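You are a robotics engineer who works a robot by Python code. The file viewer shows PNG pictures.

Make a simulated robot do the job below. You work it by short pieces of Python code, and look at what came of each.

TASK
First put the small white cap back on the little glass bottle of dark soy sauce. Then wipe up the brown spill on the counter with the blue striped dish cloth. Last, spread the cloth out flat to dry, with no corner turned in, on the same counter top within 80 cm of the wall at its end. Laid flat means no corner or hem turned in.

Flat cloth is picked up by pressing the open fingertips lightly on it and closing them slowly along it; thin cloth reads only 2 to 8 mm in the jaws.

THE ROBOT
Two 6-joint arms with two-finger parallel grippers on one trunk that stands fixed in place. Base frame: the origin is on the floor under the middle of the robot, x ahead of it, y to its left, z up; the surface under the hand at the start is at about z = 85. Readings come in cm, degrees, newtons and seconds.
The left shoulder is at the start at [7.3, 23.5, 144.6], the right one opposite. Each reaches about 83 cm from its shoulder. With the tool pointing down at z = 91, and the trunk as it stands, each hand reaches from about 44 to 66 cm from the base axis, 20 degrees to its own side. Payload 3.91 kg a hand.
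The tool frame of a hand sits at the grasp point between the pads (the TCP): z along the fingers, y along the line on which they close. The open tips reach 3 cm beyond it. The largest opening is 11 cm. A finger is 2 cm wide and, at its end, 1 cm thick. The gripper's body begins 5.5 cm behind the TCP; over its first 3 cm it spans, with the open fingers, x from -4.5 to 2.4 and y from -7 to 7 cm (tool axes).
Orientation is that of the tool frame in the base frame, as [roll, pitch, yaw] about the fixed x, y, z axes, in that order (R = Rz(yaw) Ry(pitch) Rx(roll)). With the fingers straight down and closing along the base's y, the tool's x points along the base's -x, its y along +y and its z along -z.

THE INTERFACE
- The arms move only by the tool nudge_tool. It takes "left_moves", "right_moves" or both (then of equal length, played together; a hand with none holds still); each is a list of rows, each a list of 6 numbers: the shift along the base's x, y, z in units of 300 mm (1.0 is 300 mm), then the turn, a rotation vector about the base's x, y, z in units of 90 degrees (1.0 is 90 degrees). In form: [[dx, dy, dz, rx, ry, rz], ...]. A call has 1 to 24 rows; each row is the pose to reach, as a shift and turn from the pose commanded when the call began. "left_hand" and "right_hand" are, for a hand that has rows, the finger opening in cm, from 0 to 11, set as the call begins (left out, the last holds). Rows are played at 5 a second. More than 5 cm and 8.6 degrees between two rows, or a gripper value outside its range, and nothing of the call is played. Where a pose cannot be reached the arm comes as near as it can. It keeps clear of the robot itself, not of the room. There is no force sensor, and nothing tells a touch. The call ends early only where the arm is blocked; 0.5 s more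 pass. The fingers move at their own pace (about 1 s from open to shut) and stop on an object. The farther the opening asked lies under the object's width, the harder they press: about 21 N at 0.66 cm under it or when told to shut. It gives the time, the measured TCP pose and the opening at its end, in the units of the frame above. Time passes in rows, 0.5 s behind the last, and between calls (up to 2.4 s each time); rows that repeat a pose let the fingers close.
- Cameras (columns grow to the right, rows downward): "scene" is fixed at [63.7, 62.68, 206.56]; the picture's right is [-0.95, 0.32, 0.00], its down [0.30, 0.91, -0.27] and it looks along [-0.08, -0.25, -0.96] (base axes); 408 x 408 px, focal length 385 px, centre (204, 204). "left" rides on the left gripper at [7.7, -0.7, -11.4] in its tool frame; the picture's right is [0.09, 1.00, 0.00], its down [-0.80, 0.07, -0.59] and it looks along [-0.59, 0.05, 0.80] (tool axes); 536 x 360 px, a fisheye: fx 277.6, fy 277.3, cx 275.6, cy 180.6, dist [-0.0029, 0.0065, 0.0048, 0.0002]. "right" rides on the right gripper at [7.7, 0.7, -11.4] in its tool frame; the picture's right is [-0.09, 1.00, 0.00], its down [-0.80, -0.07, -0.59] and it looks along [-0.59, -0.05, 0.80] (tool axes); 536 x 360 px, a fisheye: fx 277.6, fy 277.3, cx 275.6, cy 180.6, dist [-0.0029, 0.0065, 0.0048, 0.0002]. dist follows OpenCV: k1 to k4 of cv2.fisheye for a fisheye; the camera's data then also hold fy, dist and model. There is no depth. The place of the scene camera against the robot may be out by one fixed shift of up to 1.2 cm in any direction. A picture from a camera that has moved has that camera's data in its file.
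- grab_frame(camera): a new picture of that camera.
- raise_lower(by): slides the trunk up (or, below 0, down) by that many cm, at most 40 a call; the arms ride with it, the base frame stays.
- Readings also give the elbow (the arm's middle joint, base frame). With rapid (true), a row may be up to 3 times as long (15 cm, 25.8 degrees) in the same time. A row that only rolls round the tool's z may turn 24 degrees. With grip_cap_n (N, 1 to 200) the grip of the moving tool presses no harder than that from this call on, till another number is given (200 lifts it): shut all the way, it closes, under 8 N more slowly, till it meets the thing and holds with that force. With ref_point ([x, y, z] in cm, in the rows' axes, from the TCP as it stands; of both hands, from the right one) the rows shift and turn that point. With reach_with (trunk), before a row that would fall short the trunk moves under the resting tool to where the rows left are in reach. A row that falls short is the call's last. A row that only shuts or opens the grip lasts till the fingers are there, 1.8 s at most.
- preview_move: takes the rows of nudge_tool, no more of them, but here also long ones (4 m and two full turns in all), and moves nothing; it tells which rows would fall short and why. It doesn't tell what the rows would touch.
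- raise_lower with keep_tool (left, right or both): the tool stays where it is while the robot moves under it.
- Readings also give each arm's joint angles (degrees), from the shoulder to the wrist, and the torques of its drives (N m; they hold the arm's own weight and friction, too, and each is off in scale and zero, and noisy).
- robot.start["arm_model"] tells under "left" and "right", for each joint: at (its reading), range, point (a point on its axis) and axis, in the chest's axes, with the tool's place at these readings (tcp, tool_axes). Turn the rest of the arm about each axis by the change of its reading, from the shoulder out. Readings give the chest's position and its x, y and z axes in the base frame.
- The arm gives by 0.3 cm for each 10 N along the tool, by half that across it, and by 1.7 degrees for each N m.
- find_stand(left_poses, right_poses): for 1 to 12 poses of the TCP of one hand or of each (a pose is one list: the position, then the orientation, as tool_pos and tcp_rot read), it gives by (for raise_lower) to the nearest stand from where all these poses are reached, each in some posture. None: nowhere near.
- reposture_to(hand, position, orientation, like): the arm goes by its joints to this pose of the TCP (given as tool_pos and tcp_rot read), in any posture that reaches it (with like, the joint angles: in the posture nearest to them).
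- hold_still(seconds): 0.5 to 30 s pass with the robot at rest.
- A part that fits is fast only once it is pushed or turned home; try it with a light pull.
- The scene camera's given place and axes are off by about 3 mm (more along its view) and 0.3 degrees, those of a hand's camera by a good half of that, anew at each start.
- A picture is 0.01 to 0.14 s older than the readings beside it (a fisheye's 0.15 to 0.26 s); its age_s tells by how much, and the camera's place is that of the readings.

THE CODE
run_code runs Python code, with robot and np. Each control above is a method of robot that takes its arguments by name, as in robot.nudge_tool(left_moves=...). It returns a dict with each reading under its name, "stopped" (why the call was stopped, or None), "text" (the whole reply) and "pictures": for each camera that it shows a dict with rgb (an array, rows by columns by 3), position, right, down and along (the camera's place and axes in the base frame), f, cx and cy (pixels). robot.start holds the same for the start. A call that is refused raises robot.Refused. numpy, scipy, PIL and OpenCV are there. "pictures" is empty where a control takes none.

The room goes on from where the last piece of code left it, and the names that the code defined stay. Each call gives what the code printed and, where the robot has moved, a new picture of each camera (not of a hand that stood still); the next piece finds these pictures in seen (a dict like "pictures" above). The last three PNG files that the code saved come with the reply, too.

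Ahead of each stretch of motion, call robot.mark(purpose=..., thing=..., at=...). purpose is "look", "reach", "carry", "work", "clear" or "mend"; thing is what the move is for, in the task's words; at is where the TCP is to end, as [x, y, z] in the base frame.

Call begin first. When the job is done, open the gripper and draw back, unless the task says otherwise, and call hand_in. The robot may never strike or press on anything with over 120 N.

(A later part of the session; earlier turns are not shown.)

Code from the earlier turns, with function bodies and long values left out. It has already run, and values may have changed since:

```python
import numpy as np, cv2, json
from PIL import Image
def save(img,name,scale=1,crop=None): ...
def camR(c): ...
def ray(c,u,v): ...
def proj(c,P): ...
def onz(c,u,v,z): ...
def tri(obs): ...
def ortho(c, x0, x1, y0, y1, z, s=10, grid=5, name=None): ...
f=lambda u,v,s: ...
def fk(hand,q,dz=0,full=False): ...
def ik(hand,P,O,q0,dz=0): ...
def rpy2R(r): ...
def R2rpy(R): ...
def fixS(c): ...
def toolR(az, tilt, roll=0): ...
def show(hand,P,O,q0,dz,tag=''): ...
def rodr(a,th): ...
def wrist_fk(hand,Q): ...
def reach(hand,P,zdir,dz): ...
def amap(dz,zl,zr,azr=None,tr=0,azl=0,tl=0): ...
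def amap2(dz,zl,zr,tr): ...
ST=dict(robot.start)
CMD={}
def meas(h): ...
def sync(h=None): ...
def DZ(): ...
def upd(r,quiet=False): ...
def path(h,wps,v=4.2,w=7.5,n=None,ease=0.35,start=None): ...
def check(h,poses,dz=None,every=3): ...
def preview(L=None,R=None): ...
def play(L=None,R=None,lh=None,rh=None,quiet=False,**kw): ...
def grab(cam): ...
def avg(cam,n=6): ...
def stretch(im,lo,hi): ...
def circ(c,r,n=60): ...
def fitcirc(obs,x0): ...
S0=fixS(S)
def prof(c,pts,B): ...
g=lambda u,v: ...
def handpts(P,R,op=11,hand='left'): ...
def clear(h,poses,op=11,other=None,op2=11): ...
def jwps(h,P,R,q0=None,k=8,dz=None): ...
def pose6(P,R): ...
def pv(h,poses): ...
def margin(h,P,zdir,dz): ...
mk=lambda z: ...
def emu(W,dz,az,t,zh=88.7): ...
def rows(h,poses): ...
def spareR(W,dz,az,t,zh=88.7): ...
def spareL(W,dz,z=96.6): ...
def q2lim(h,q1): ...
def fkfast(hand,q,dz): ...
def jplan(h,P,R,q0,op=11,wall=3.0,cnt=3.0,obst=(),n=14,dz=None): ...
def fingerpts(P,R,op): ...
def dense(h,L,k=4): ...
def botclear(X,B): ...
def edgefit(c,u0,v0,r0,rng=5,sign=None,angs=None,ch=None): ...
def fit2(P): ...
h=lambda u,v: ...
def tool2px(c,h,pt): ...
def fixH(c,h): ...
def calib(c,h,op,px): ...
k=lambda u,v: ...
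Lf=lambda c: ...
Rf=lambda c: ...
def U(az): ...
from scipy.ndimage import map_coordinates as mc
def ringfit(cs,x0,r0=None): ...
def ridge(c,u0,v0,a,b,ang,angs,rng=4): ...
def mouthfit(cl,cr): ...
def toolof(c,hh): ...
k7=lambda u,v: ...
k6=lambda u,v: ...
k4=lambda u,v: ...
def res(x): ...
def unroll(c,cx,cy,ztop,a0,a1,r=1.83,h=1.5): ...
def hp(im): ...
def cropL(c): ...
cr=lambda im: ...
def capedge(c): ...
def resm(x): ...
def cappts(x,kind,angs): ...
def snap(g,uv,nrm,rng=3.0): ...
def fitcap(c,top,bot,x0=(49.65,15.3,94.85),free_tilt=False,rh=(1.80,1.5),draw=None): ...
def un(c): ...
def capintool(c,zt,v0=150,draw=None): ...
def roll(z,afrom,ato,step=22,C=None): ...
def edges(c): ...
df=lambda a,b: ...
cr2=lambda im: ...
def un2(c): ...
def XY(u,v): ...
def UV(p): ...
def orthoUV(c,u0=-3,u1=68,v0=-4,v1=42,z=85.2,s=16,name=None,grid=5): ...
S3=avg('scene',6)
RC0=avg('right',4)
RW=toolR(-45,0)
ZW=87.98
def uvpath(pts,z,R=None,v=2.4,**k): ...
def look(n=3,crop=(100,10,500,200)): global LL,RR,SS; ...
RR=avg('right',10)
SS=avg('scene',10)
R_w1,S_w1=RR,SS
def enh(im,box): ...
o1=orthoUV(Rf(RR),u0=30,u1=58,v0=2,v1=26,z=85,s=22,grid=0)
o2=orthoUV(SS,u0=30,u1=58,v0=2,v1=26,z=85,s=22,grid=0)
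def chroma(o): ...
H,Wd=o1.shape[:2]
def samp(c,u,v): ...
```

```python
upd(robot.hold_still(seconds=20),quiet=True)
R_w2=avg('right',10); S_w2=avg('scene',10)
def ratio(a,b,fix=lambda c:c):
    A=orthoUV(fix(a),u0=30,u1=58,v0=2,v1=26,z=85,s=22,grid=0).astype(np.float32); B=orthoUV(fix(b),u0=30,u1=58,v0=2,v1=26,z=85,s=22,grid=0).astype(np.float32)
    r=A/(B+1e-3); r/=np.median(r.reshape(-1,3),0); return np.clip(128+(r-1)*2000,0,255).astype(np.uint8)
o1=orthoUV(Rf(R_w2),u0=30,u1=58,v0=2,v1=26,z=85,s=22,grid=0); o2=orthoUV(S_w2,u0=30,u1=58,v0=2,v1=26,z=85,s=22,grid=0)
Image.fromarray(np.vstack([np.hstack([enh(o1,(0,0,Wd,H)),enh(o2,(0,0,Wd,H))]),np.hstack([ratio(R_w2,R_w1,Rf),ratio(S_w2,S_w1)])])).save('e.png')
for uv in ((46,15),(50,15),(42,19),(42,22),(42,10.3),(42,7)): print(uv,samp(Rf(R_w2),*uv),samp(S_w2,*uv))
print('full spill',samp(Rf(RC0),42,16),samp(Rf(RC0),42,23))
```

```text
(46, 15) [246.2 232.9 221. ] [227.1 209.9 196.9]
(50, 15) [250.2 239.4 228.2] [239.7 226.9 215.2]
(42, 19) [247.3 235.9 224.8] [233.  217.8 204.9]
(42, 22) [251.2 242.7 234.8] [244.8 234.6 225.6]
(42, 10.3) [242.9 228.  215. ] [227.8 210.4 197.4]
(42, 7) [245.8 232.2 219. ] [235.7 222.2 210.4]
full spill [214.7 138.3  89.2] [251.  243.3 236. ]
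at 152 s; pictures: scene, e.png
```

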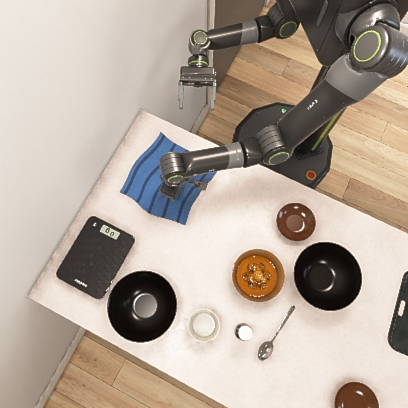

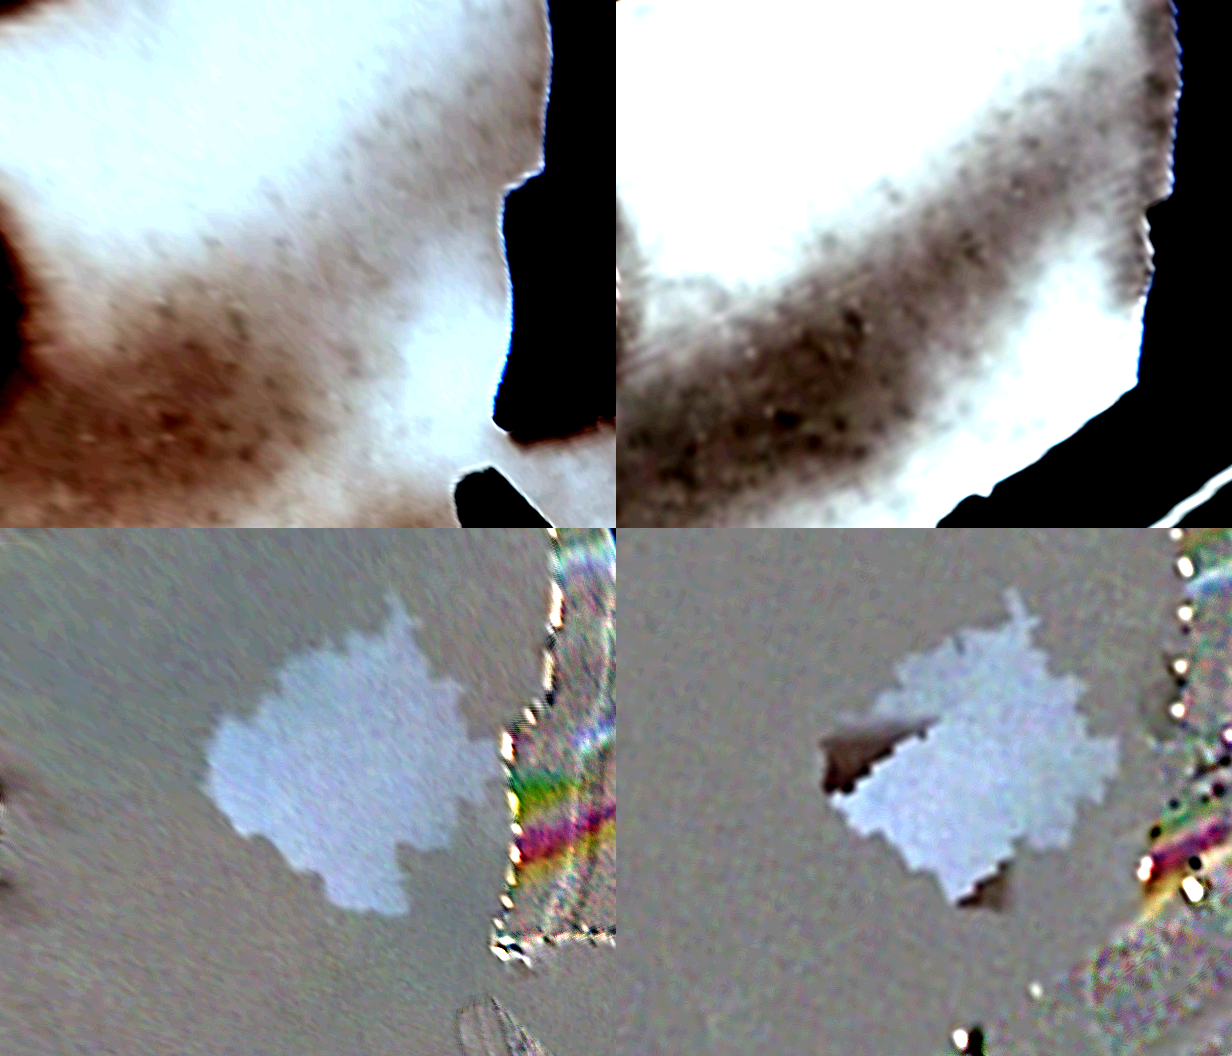

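```python
p0=CMD['left'][0]; Pq=np.r_[XY(40,22),101.0]; Rq=toolR(-45,16)
robot.mark(purpose='clear',thing='blue striped dish cloth',at=list(map(float,Pq)))
L=path('left',[(p0+[0,0,3.0],RW),(np.r_[XY(30,21),96.0],toolR(-45,6)),(Pq,Rq)],v=3.5); L+=[L[-1]]; preview(L)
play(L=L)
look(n=6,crop=(180,30,500,230))
orthoUV(SS,u0=2,u1=40,v0=0,v1=36,s=28,name='o.png',z=85.3);
```

```text
every row is in reach
t 154.3 stopped None dz -11.0
  left [50.16, 35.85, 101.05] [-179.8, 16.1, 135.4] open 3.03 q [17.2, 37.6, 0.0, 103.0, 50.1, -102.6, -28.5] tau [10.26, 9.24, 0.09, 3.71, 0.16, 0.23, 0.08]
  right [44.79, 0.4, 95.19] [179.9, -78.7, 69.8] open 8.96 q [-1.8, -11.0, 0.0, 95.5, 66.0, -72.3, 97.4] tau [6.01, -4.76, 0.74, 6.69, 0.72, 0.11, -0.02]
at 154 s; pictures: scene, left, r.png, l.png, o.png
```

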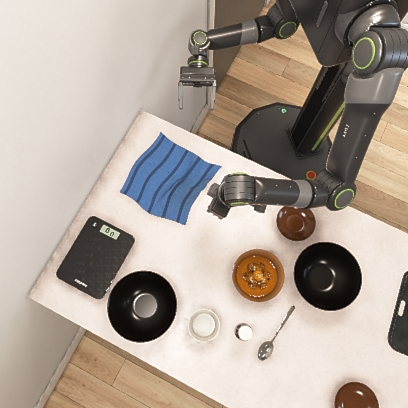

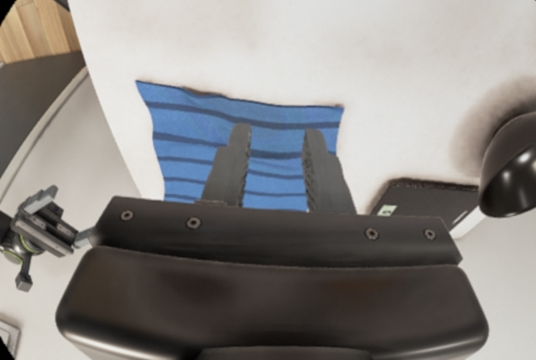

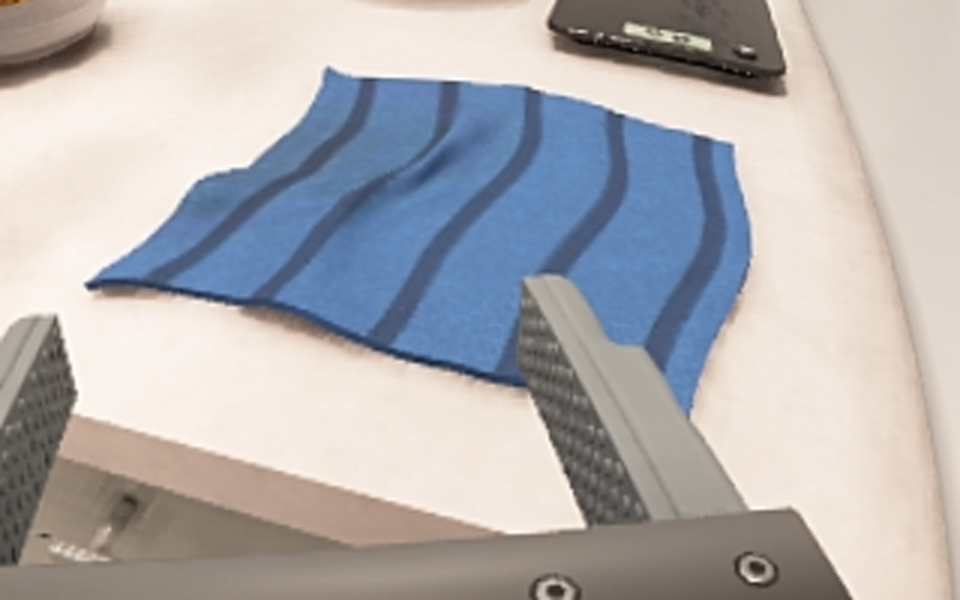

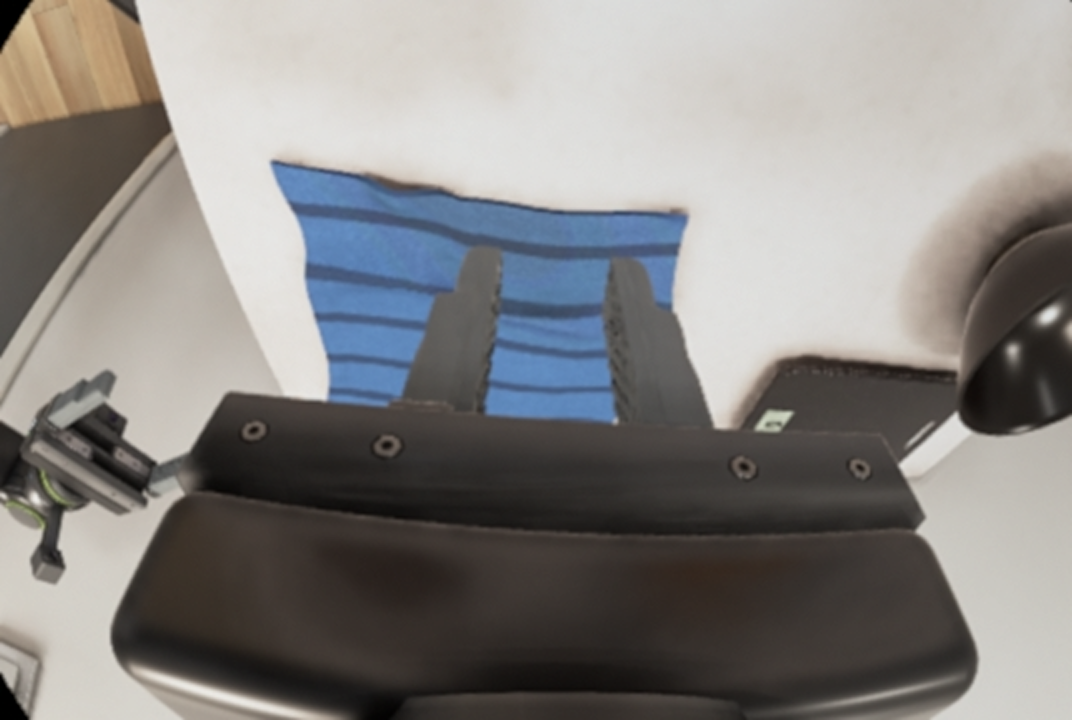

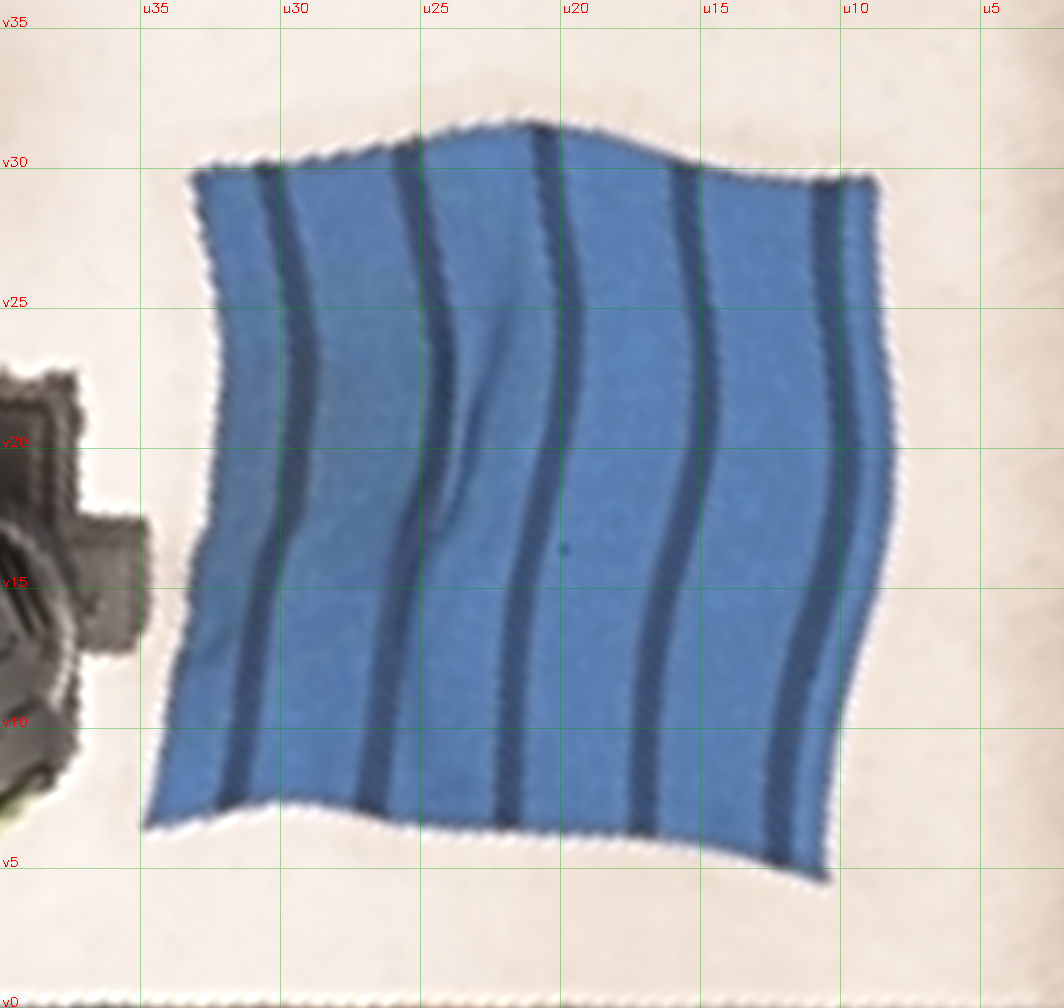

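```python
def clothmask(o):
    o=o.astype(np.float32); m=((o[...,2]-o[...,0])>15).astype(np.uint8); n,l,st,_=cv2.connectedComponentsWithStats(m); return l==(1+st[1:,4].argmax())
def area(c):
    o=orthoUV(c,u0=0,u1=45,v0=0,v1=38,s=20,z=85.3,grid=0); return clothmask(o).sum()/400
print('area now',area(SS),'at start',area(S3))
def stripes(c,z,v):
    us=np.arange(5,42,.05); P=np.array([np.r_[XY(u,v),z] for u in us]); uv=proj(c,P); g=c['rgb'].astype(np.float32)
    b=mc(g[...,2],[uv[:,1],uv[:,0]],order=1); r=mc(g[...,0],[uv[:,1],uv[:,0]],order=1); bl=(b-r)>10
    from scipy.signal import find_peaks
    from scipy.ndimage import gaussian_filter1d as gf
    s=gf(b,5); pk,_=find_peaks(-s,prominence=15); pk=[p for p in pk if bl[p]]
    return us[bl].max(),us[pk][::-1]
cl=Lf(LL); cu=UV(cl['position']); su=UV(SS['position']); print(cu,cl['position'][2],su)
for v in (8,10,12,13.5,15,17,20,22,24,28):
    a=stripes(cl,85.3,v); b=stripes(SS,85.3,v); k=lambda u:(cu[0]-u)/(cl['position'][2]-85.3)-(su[0]-u)/121
    print(v,'edge h %.2f'%((b[0]-a[0])/k(b[0])),'stripes h',[ (round(float(u),1),round(float((u-a[1][np.abs(a[1]-u).argmin()])/k(u)),2)) for u in b[1] if len(a[1]) and np.abs(a[1]-u).min()<2])
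```

```text
area now 588.945 at start 543.4975
[50.81224626 21.30975665] 109.72037249669428 [50.68541408 50.96825679]
8 edge h -0.57 stripes h [(31.6, -0.24), (26.7, 0.0), (21.8, -0.58), (17.0, -0.59), (12.1, -0.59)]
10 edge h -0.74 stripes h [(31.3, -0.47), (26.3, -0.06), (21.8, -0.58), (17.0, -0.63), (11.9, -0.63)]
12 edge h -0.63 stripes h [(33.4, -1.14), (31.0, -0.54), (26.1, 0.0), (21.7, -0.58), (16.7, -0.58)]
13.5 edge h 0.09 stripes h [(30.9, -0.46), (25.9, -0.12), (21.6, -0.52)]
15 edge h -0.35 stripes h [(30.6, -0.45), (25.6, -0.06)]
17 edge h -0.59 stripes h [(30.0, -0.44)]
20 edge h -0.75 stripes h [(29.4, -0.43), (24.4, -0.12), (20.2, -0.55), (14.9, -0.64)]
22 edge h -0.66 stripes h [(29.2, -0.49), (24.2, -0.17), (19.8, -0.54), (14.8, -0.64)]
24 edge h -0.74 stripes h [(29.2, -0.64), (24.3, -0.29), (22.1, 2.03), (19.7, -0.54), (14.8, -0.59)]
28 edge h -0.51 stripes h [(30.0, -0.59), (15.5, -0.69)]
at 154 s; pictures: none, as the robot has not moved
```

```python
A2=XY(30.6,16.2)
robot.mark(purpose='reach',thing='blue striped dish cloth',at=[float(A2[0]),float(A2[1]),88.3])
L=path('left',[(np.r_[A2+[-.6,1.5],92.5],toolR(-45,3)),(np.r_[A2,89.2],RW)],v=3.5)+[(np.r_[A2,z],RW) for z in (88.5,88.08)]; preview(L)
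play(L=L,lh=9.5,quiet=True); print(ST['left_tool_pos'],ST['left_opening'])
robot.mark(purpose='work',thing='blue striped dish cloth (spread it flat)',at=list(map(float,np.r_[XY(34.1,16.2),88.3])))
play(L=uvpath([(34.1,16.2)],88.08,RW,v=0.7),lh=10.0)
look(n=3,crop=(150,30,500,230))
```

```text
every row is in reach
[52.68, 25.12, 88.44] 9.54
t 158.4 stopped None dz -11.0
  left [50.25, 27.49, 88.34] [180.0, 0.5, 135.2] open 10.03 q [18.5, 10.5, 0.0, 87.8, 11.3, -105.0, -40.6] tau [9.29, 3.93, 0.2, 3.73, -0.29, -0.35, 0.07]
  right [44.74, 0.39, 95.21] [179.9, -78.9, 69.8] open 8.96 q [-1.8, -11.2, 0.0, 95.5, 65.9, -72.3, 97.4] tau [7.06, -3.49, 0.88, 6.42, 0.76, 0.2, -0.02]
at 158 s; pictures: scene, left, o.png, r.png, l.png
```

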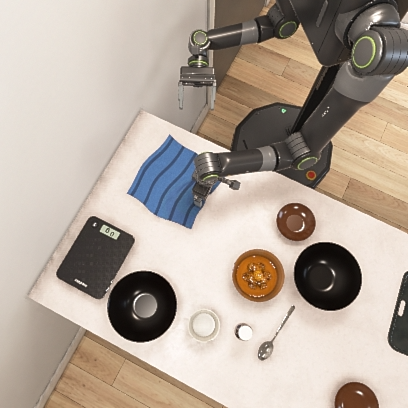

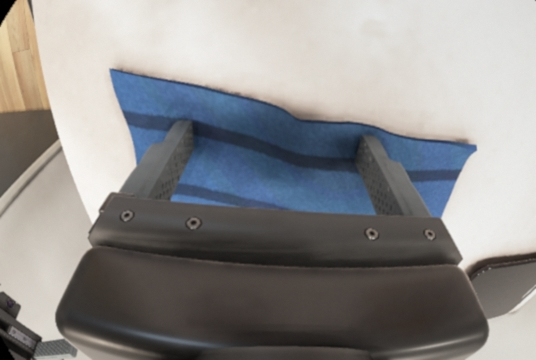

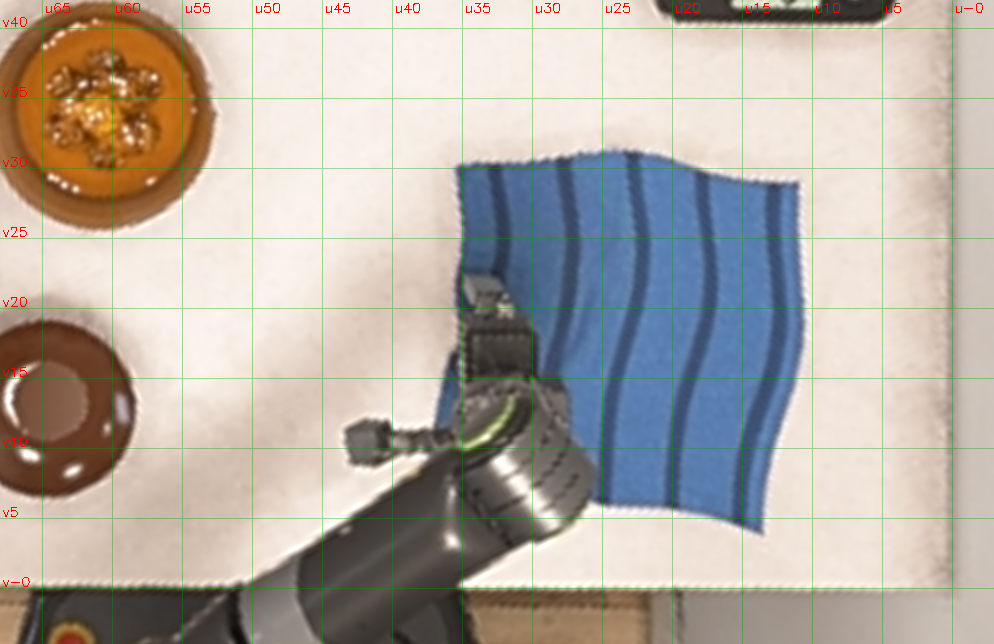

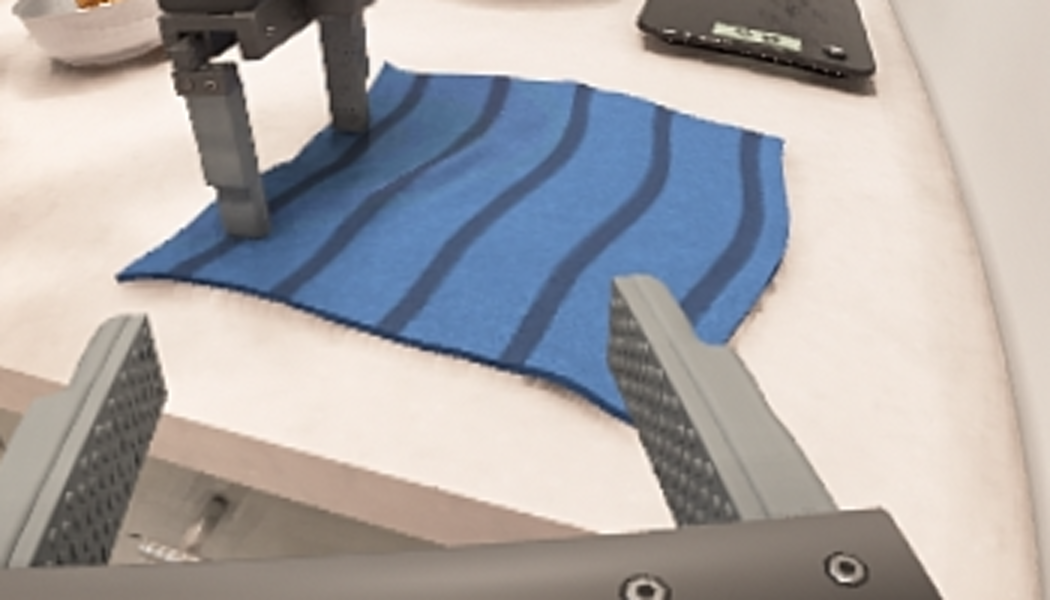

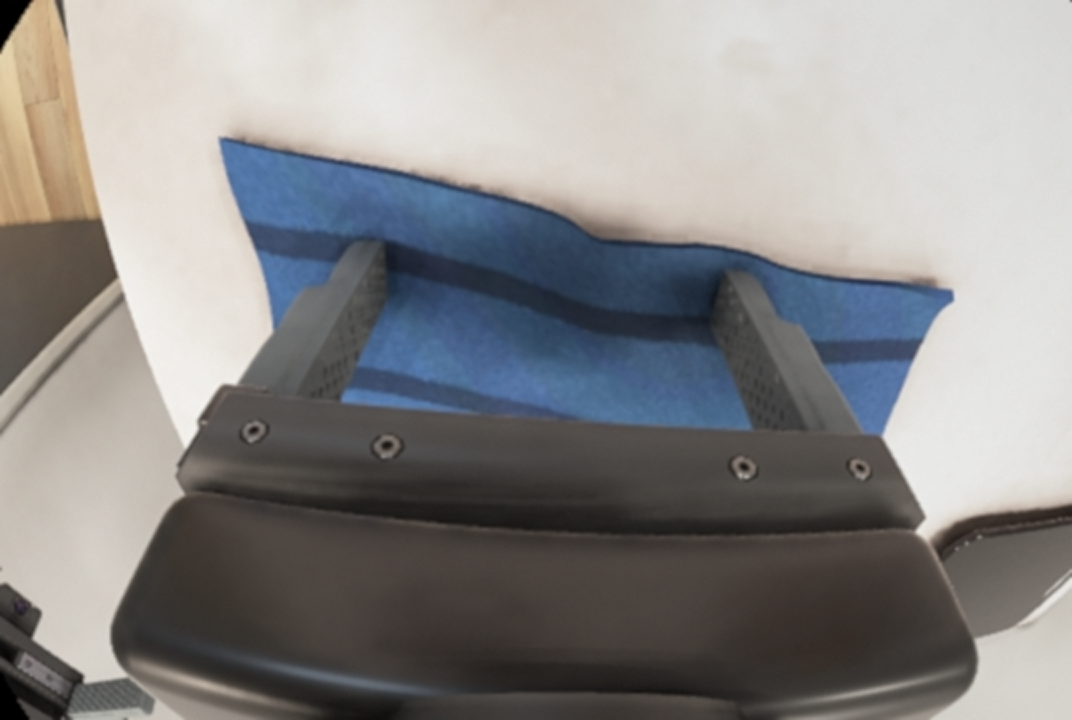

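```python
p0=CMD['left'][0]; Pe=np.array([33.0,48.0,108.0]); Re=toolR(-25,10)
robot.mark(purpose='clear',thing='blue striped dish cloth',at=list(map(float,Pe)))
L=path('left',[(p0+[0,0,3.0],RW),(np.array([45.5,36,98.5]),toolR(-42,10)),(Pe,Re)],v=4.2); t=robot.preview_move(left_moves=rows('left',L))['text']; print(t)
if 'every row' in t:
    play(L=L[:2],quiet=True) if False else None
    play(L=L,lh=10.0)
    SS=avg('scene',8); RR=avg('right',6); LL=avg('left',4)
    orthoUV(SS,name='o.png',s=16,z=85.3,grid=0); save(RR['rgb'],'r.png',3,(130,20,500,230)); save(SS['rgb'],'s.png',3)
    print('area',area(SS))
```

```text
left hand would fall short: row 10, 11 (row 10: the arm can't take that pose from this posture; short by 1.3 cm and 1.0 degrees; the last pose is in reach with the trunk moved by 5.0 cm; with reach_with the robot looks for a place from which the rows are in reach)
at 158 s; pictures: scene
```

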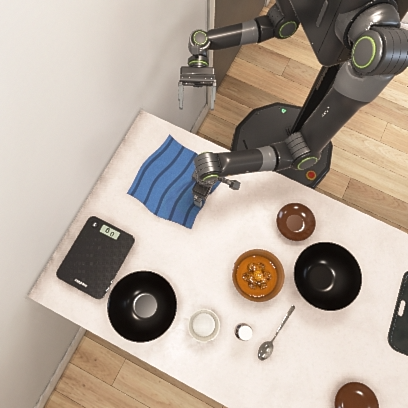

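```python
Pe=np.array([40.0,49.0,104.0]); Re=toolR(-25,12)
robot.mark(purpose='clear',thing='blue striped dish cloth',at=list(map(float,Pe)))
L=path('left',[(p0+[0,0,3.0],RW),(np.array([46.5,36,98.0]),toolR(-42,10)),(Pe,Re)],v=4.2); t=robot.preview_move(left_moves=rows('left',L))['text']; print(t); check('left',L)
if 'every row' in t:
    play(L=L)
    SS=avg('scene',8); RR=avg('right',6); LL=avg('left',4)
    orthoUV(SS,name='o.png',s=16,z=85.3,grid=0); save(RR['rgb'],'r.png',3,(130,20,500,230)); save(SS['rgb'],'s.png',3)
    print('area',area(SS))
```

```text
every row is in reach
0 [50.2 27.5 89. ] q [  19.   11.    0.   88.   11. -106.  -41.] err 0.00 elbow [ 22.  29. 102.]
3 [47.8 33.1 96.4] q [  15.   27.    0.  103.   33. -110.  -31.] err 0.00 elbow [ 20.  39. 104.]
6 [ 43.3  42.5 101.5] q [  6.  53.   0. 109.  59. -96. -15.] err 0.00 elbow [ 13.  51. 113.]
9 [ 40.  49. 104.] q [ -6.  73.   0. 108.  74. -78.  -9.] err 0.00 elbow [  8.  57. 123.]
t 161.6 stopped None dz -11.0
  left [39.95, 49.16, 104.03] [179.7, 12.3, 155.0] open 10.03 q [-6.6, 74.0, 0.0, 109.4, 74.3, -76.9, -8.2] tau [5.11, 13.27, 0.37, 1.25, -0.12, 0.19, 0.13]
  right [44.77, 0.5, 95.18] [179.8, -78.8, 70.0] open 8.96 q [-1.7, -10.9, 0.0, 95.4, 66.2, -72.3, 97.4] tau [6.28, -4.54, 0.45, 6.22, 0.79, 0.26, -0.03]
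area 598.8625
at 162 s; pictures: scene, left, o.png, r.png, s.png
```

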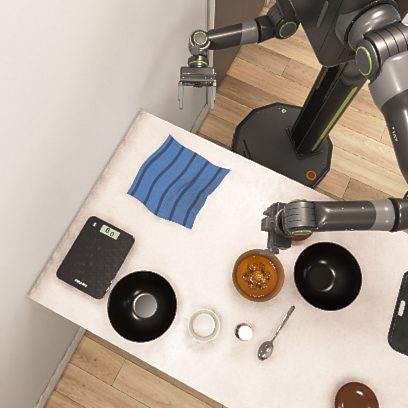

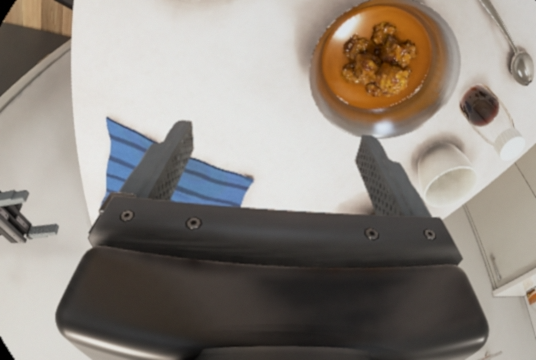

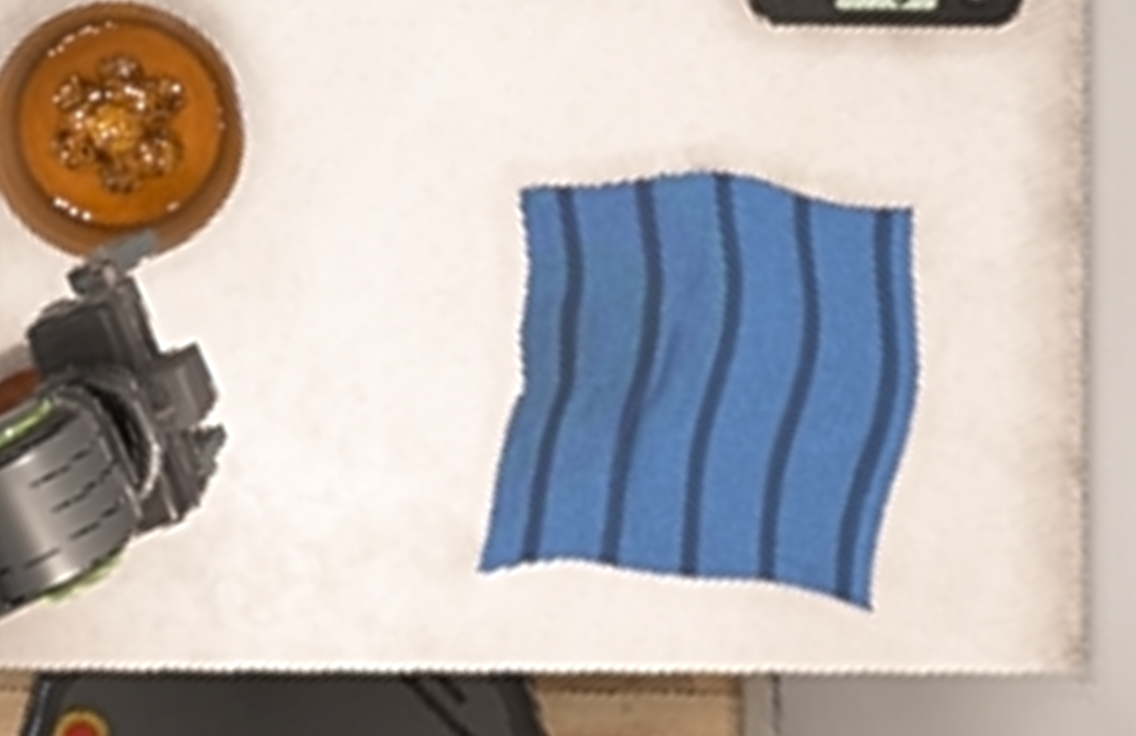

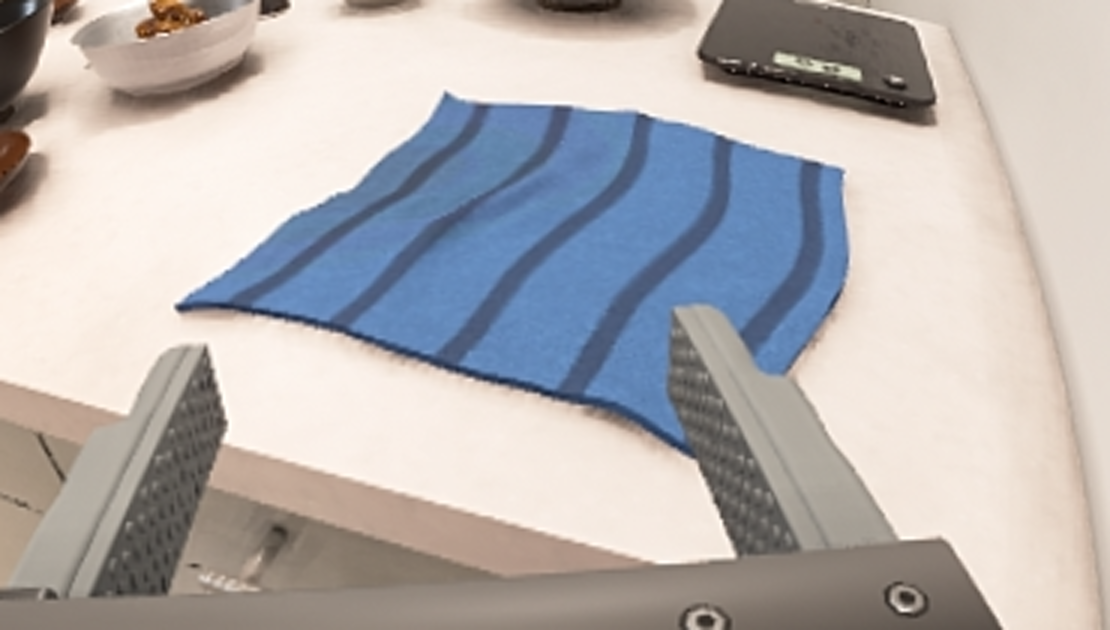

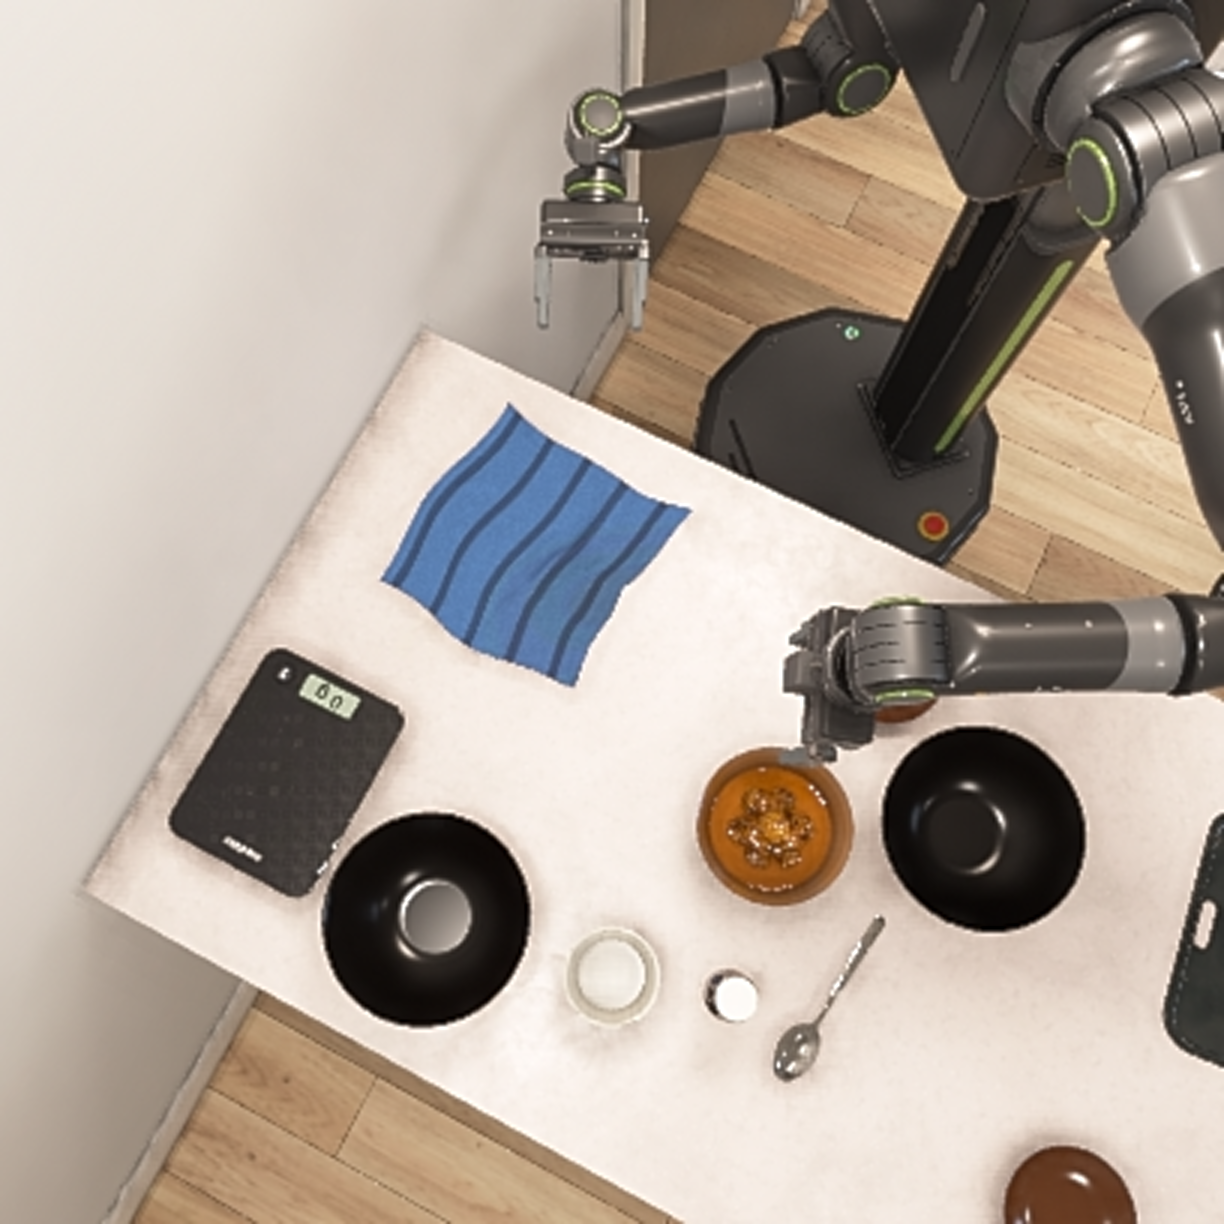

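```python
d=np.abs(SS['rgb'].astype(float)-S0['rgb']).mean(2); save(np.dstack([np.clip(d*5,0,255).astype(np.uint8)]*3),'d.png',2.2)
save(LL['rgb'],'l.png',8,(445,70,536,175))
o=orthoUV(SS,u0=0,u1=45,v0=0,v1=38,s=20,z=85.3,grid=0); yy,xx=np.nonzero(clothmask(o)); print('cloth from wall %.1f to %.1f cm, from front edge %.1f to %.1f'%(45-xx.max()/20,45-xx.min()/20,38-yy.max()/20,38-yy.min()/20))
print('cap at',onz(SS,*f(735,998,3),95).round(1))
```

```text
cloth from wall 10.5 to 38.0 cm, from front edge 4.0 to 31.3
cap at [54.3 72.8 95. ]
at 162 s; pictures: d.png, l.png
```

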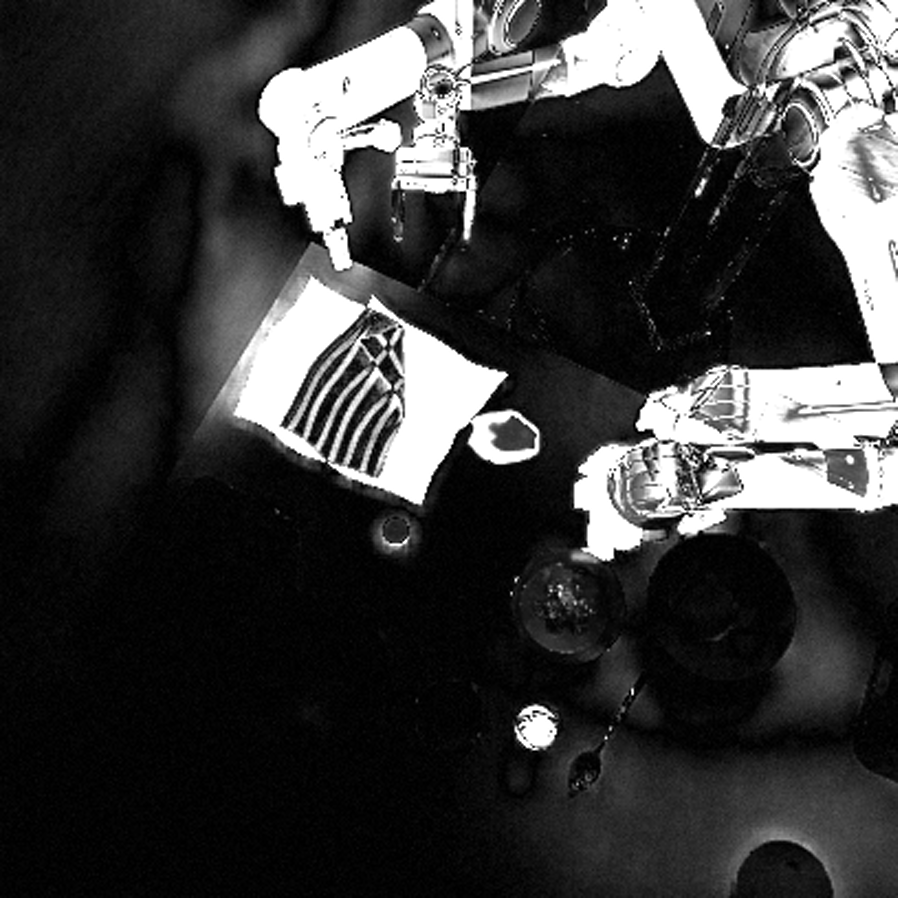

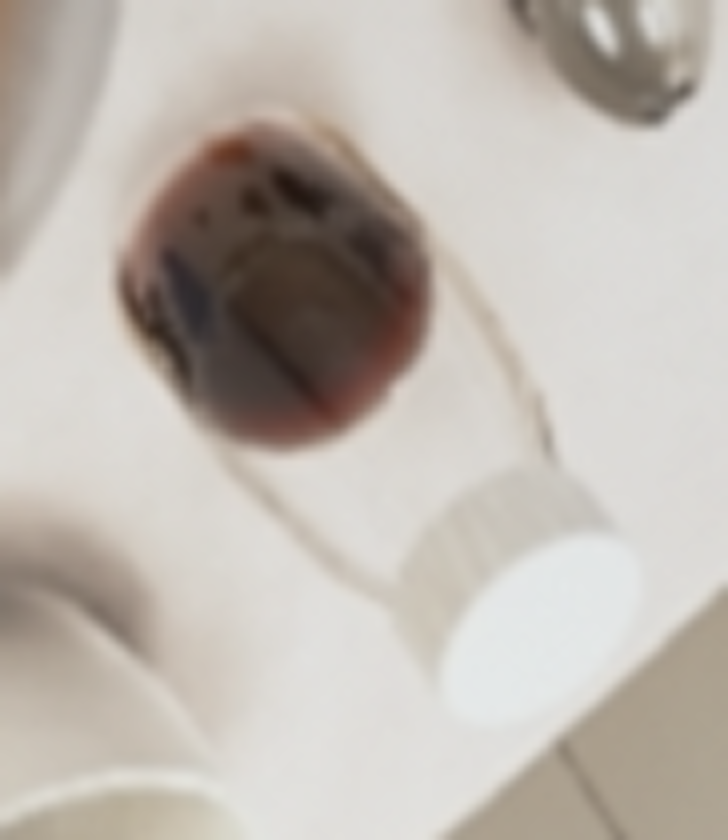

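Request:
hand_in()

```text
Handed in.
```

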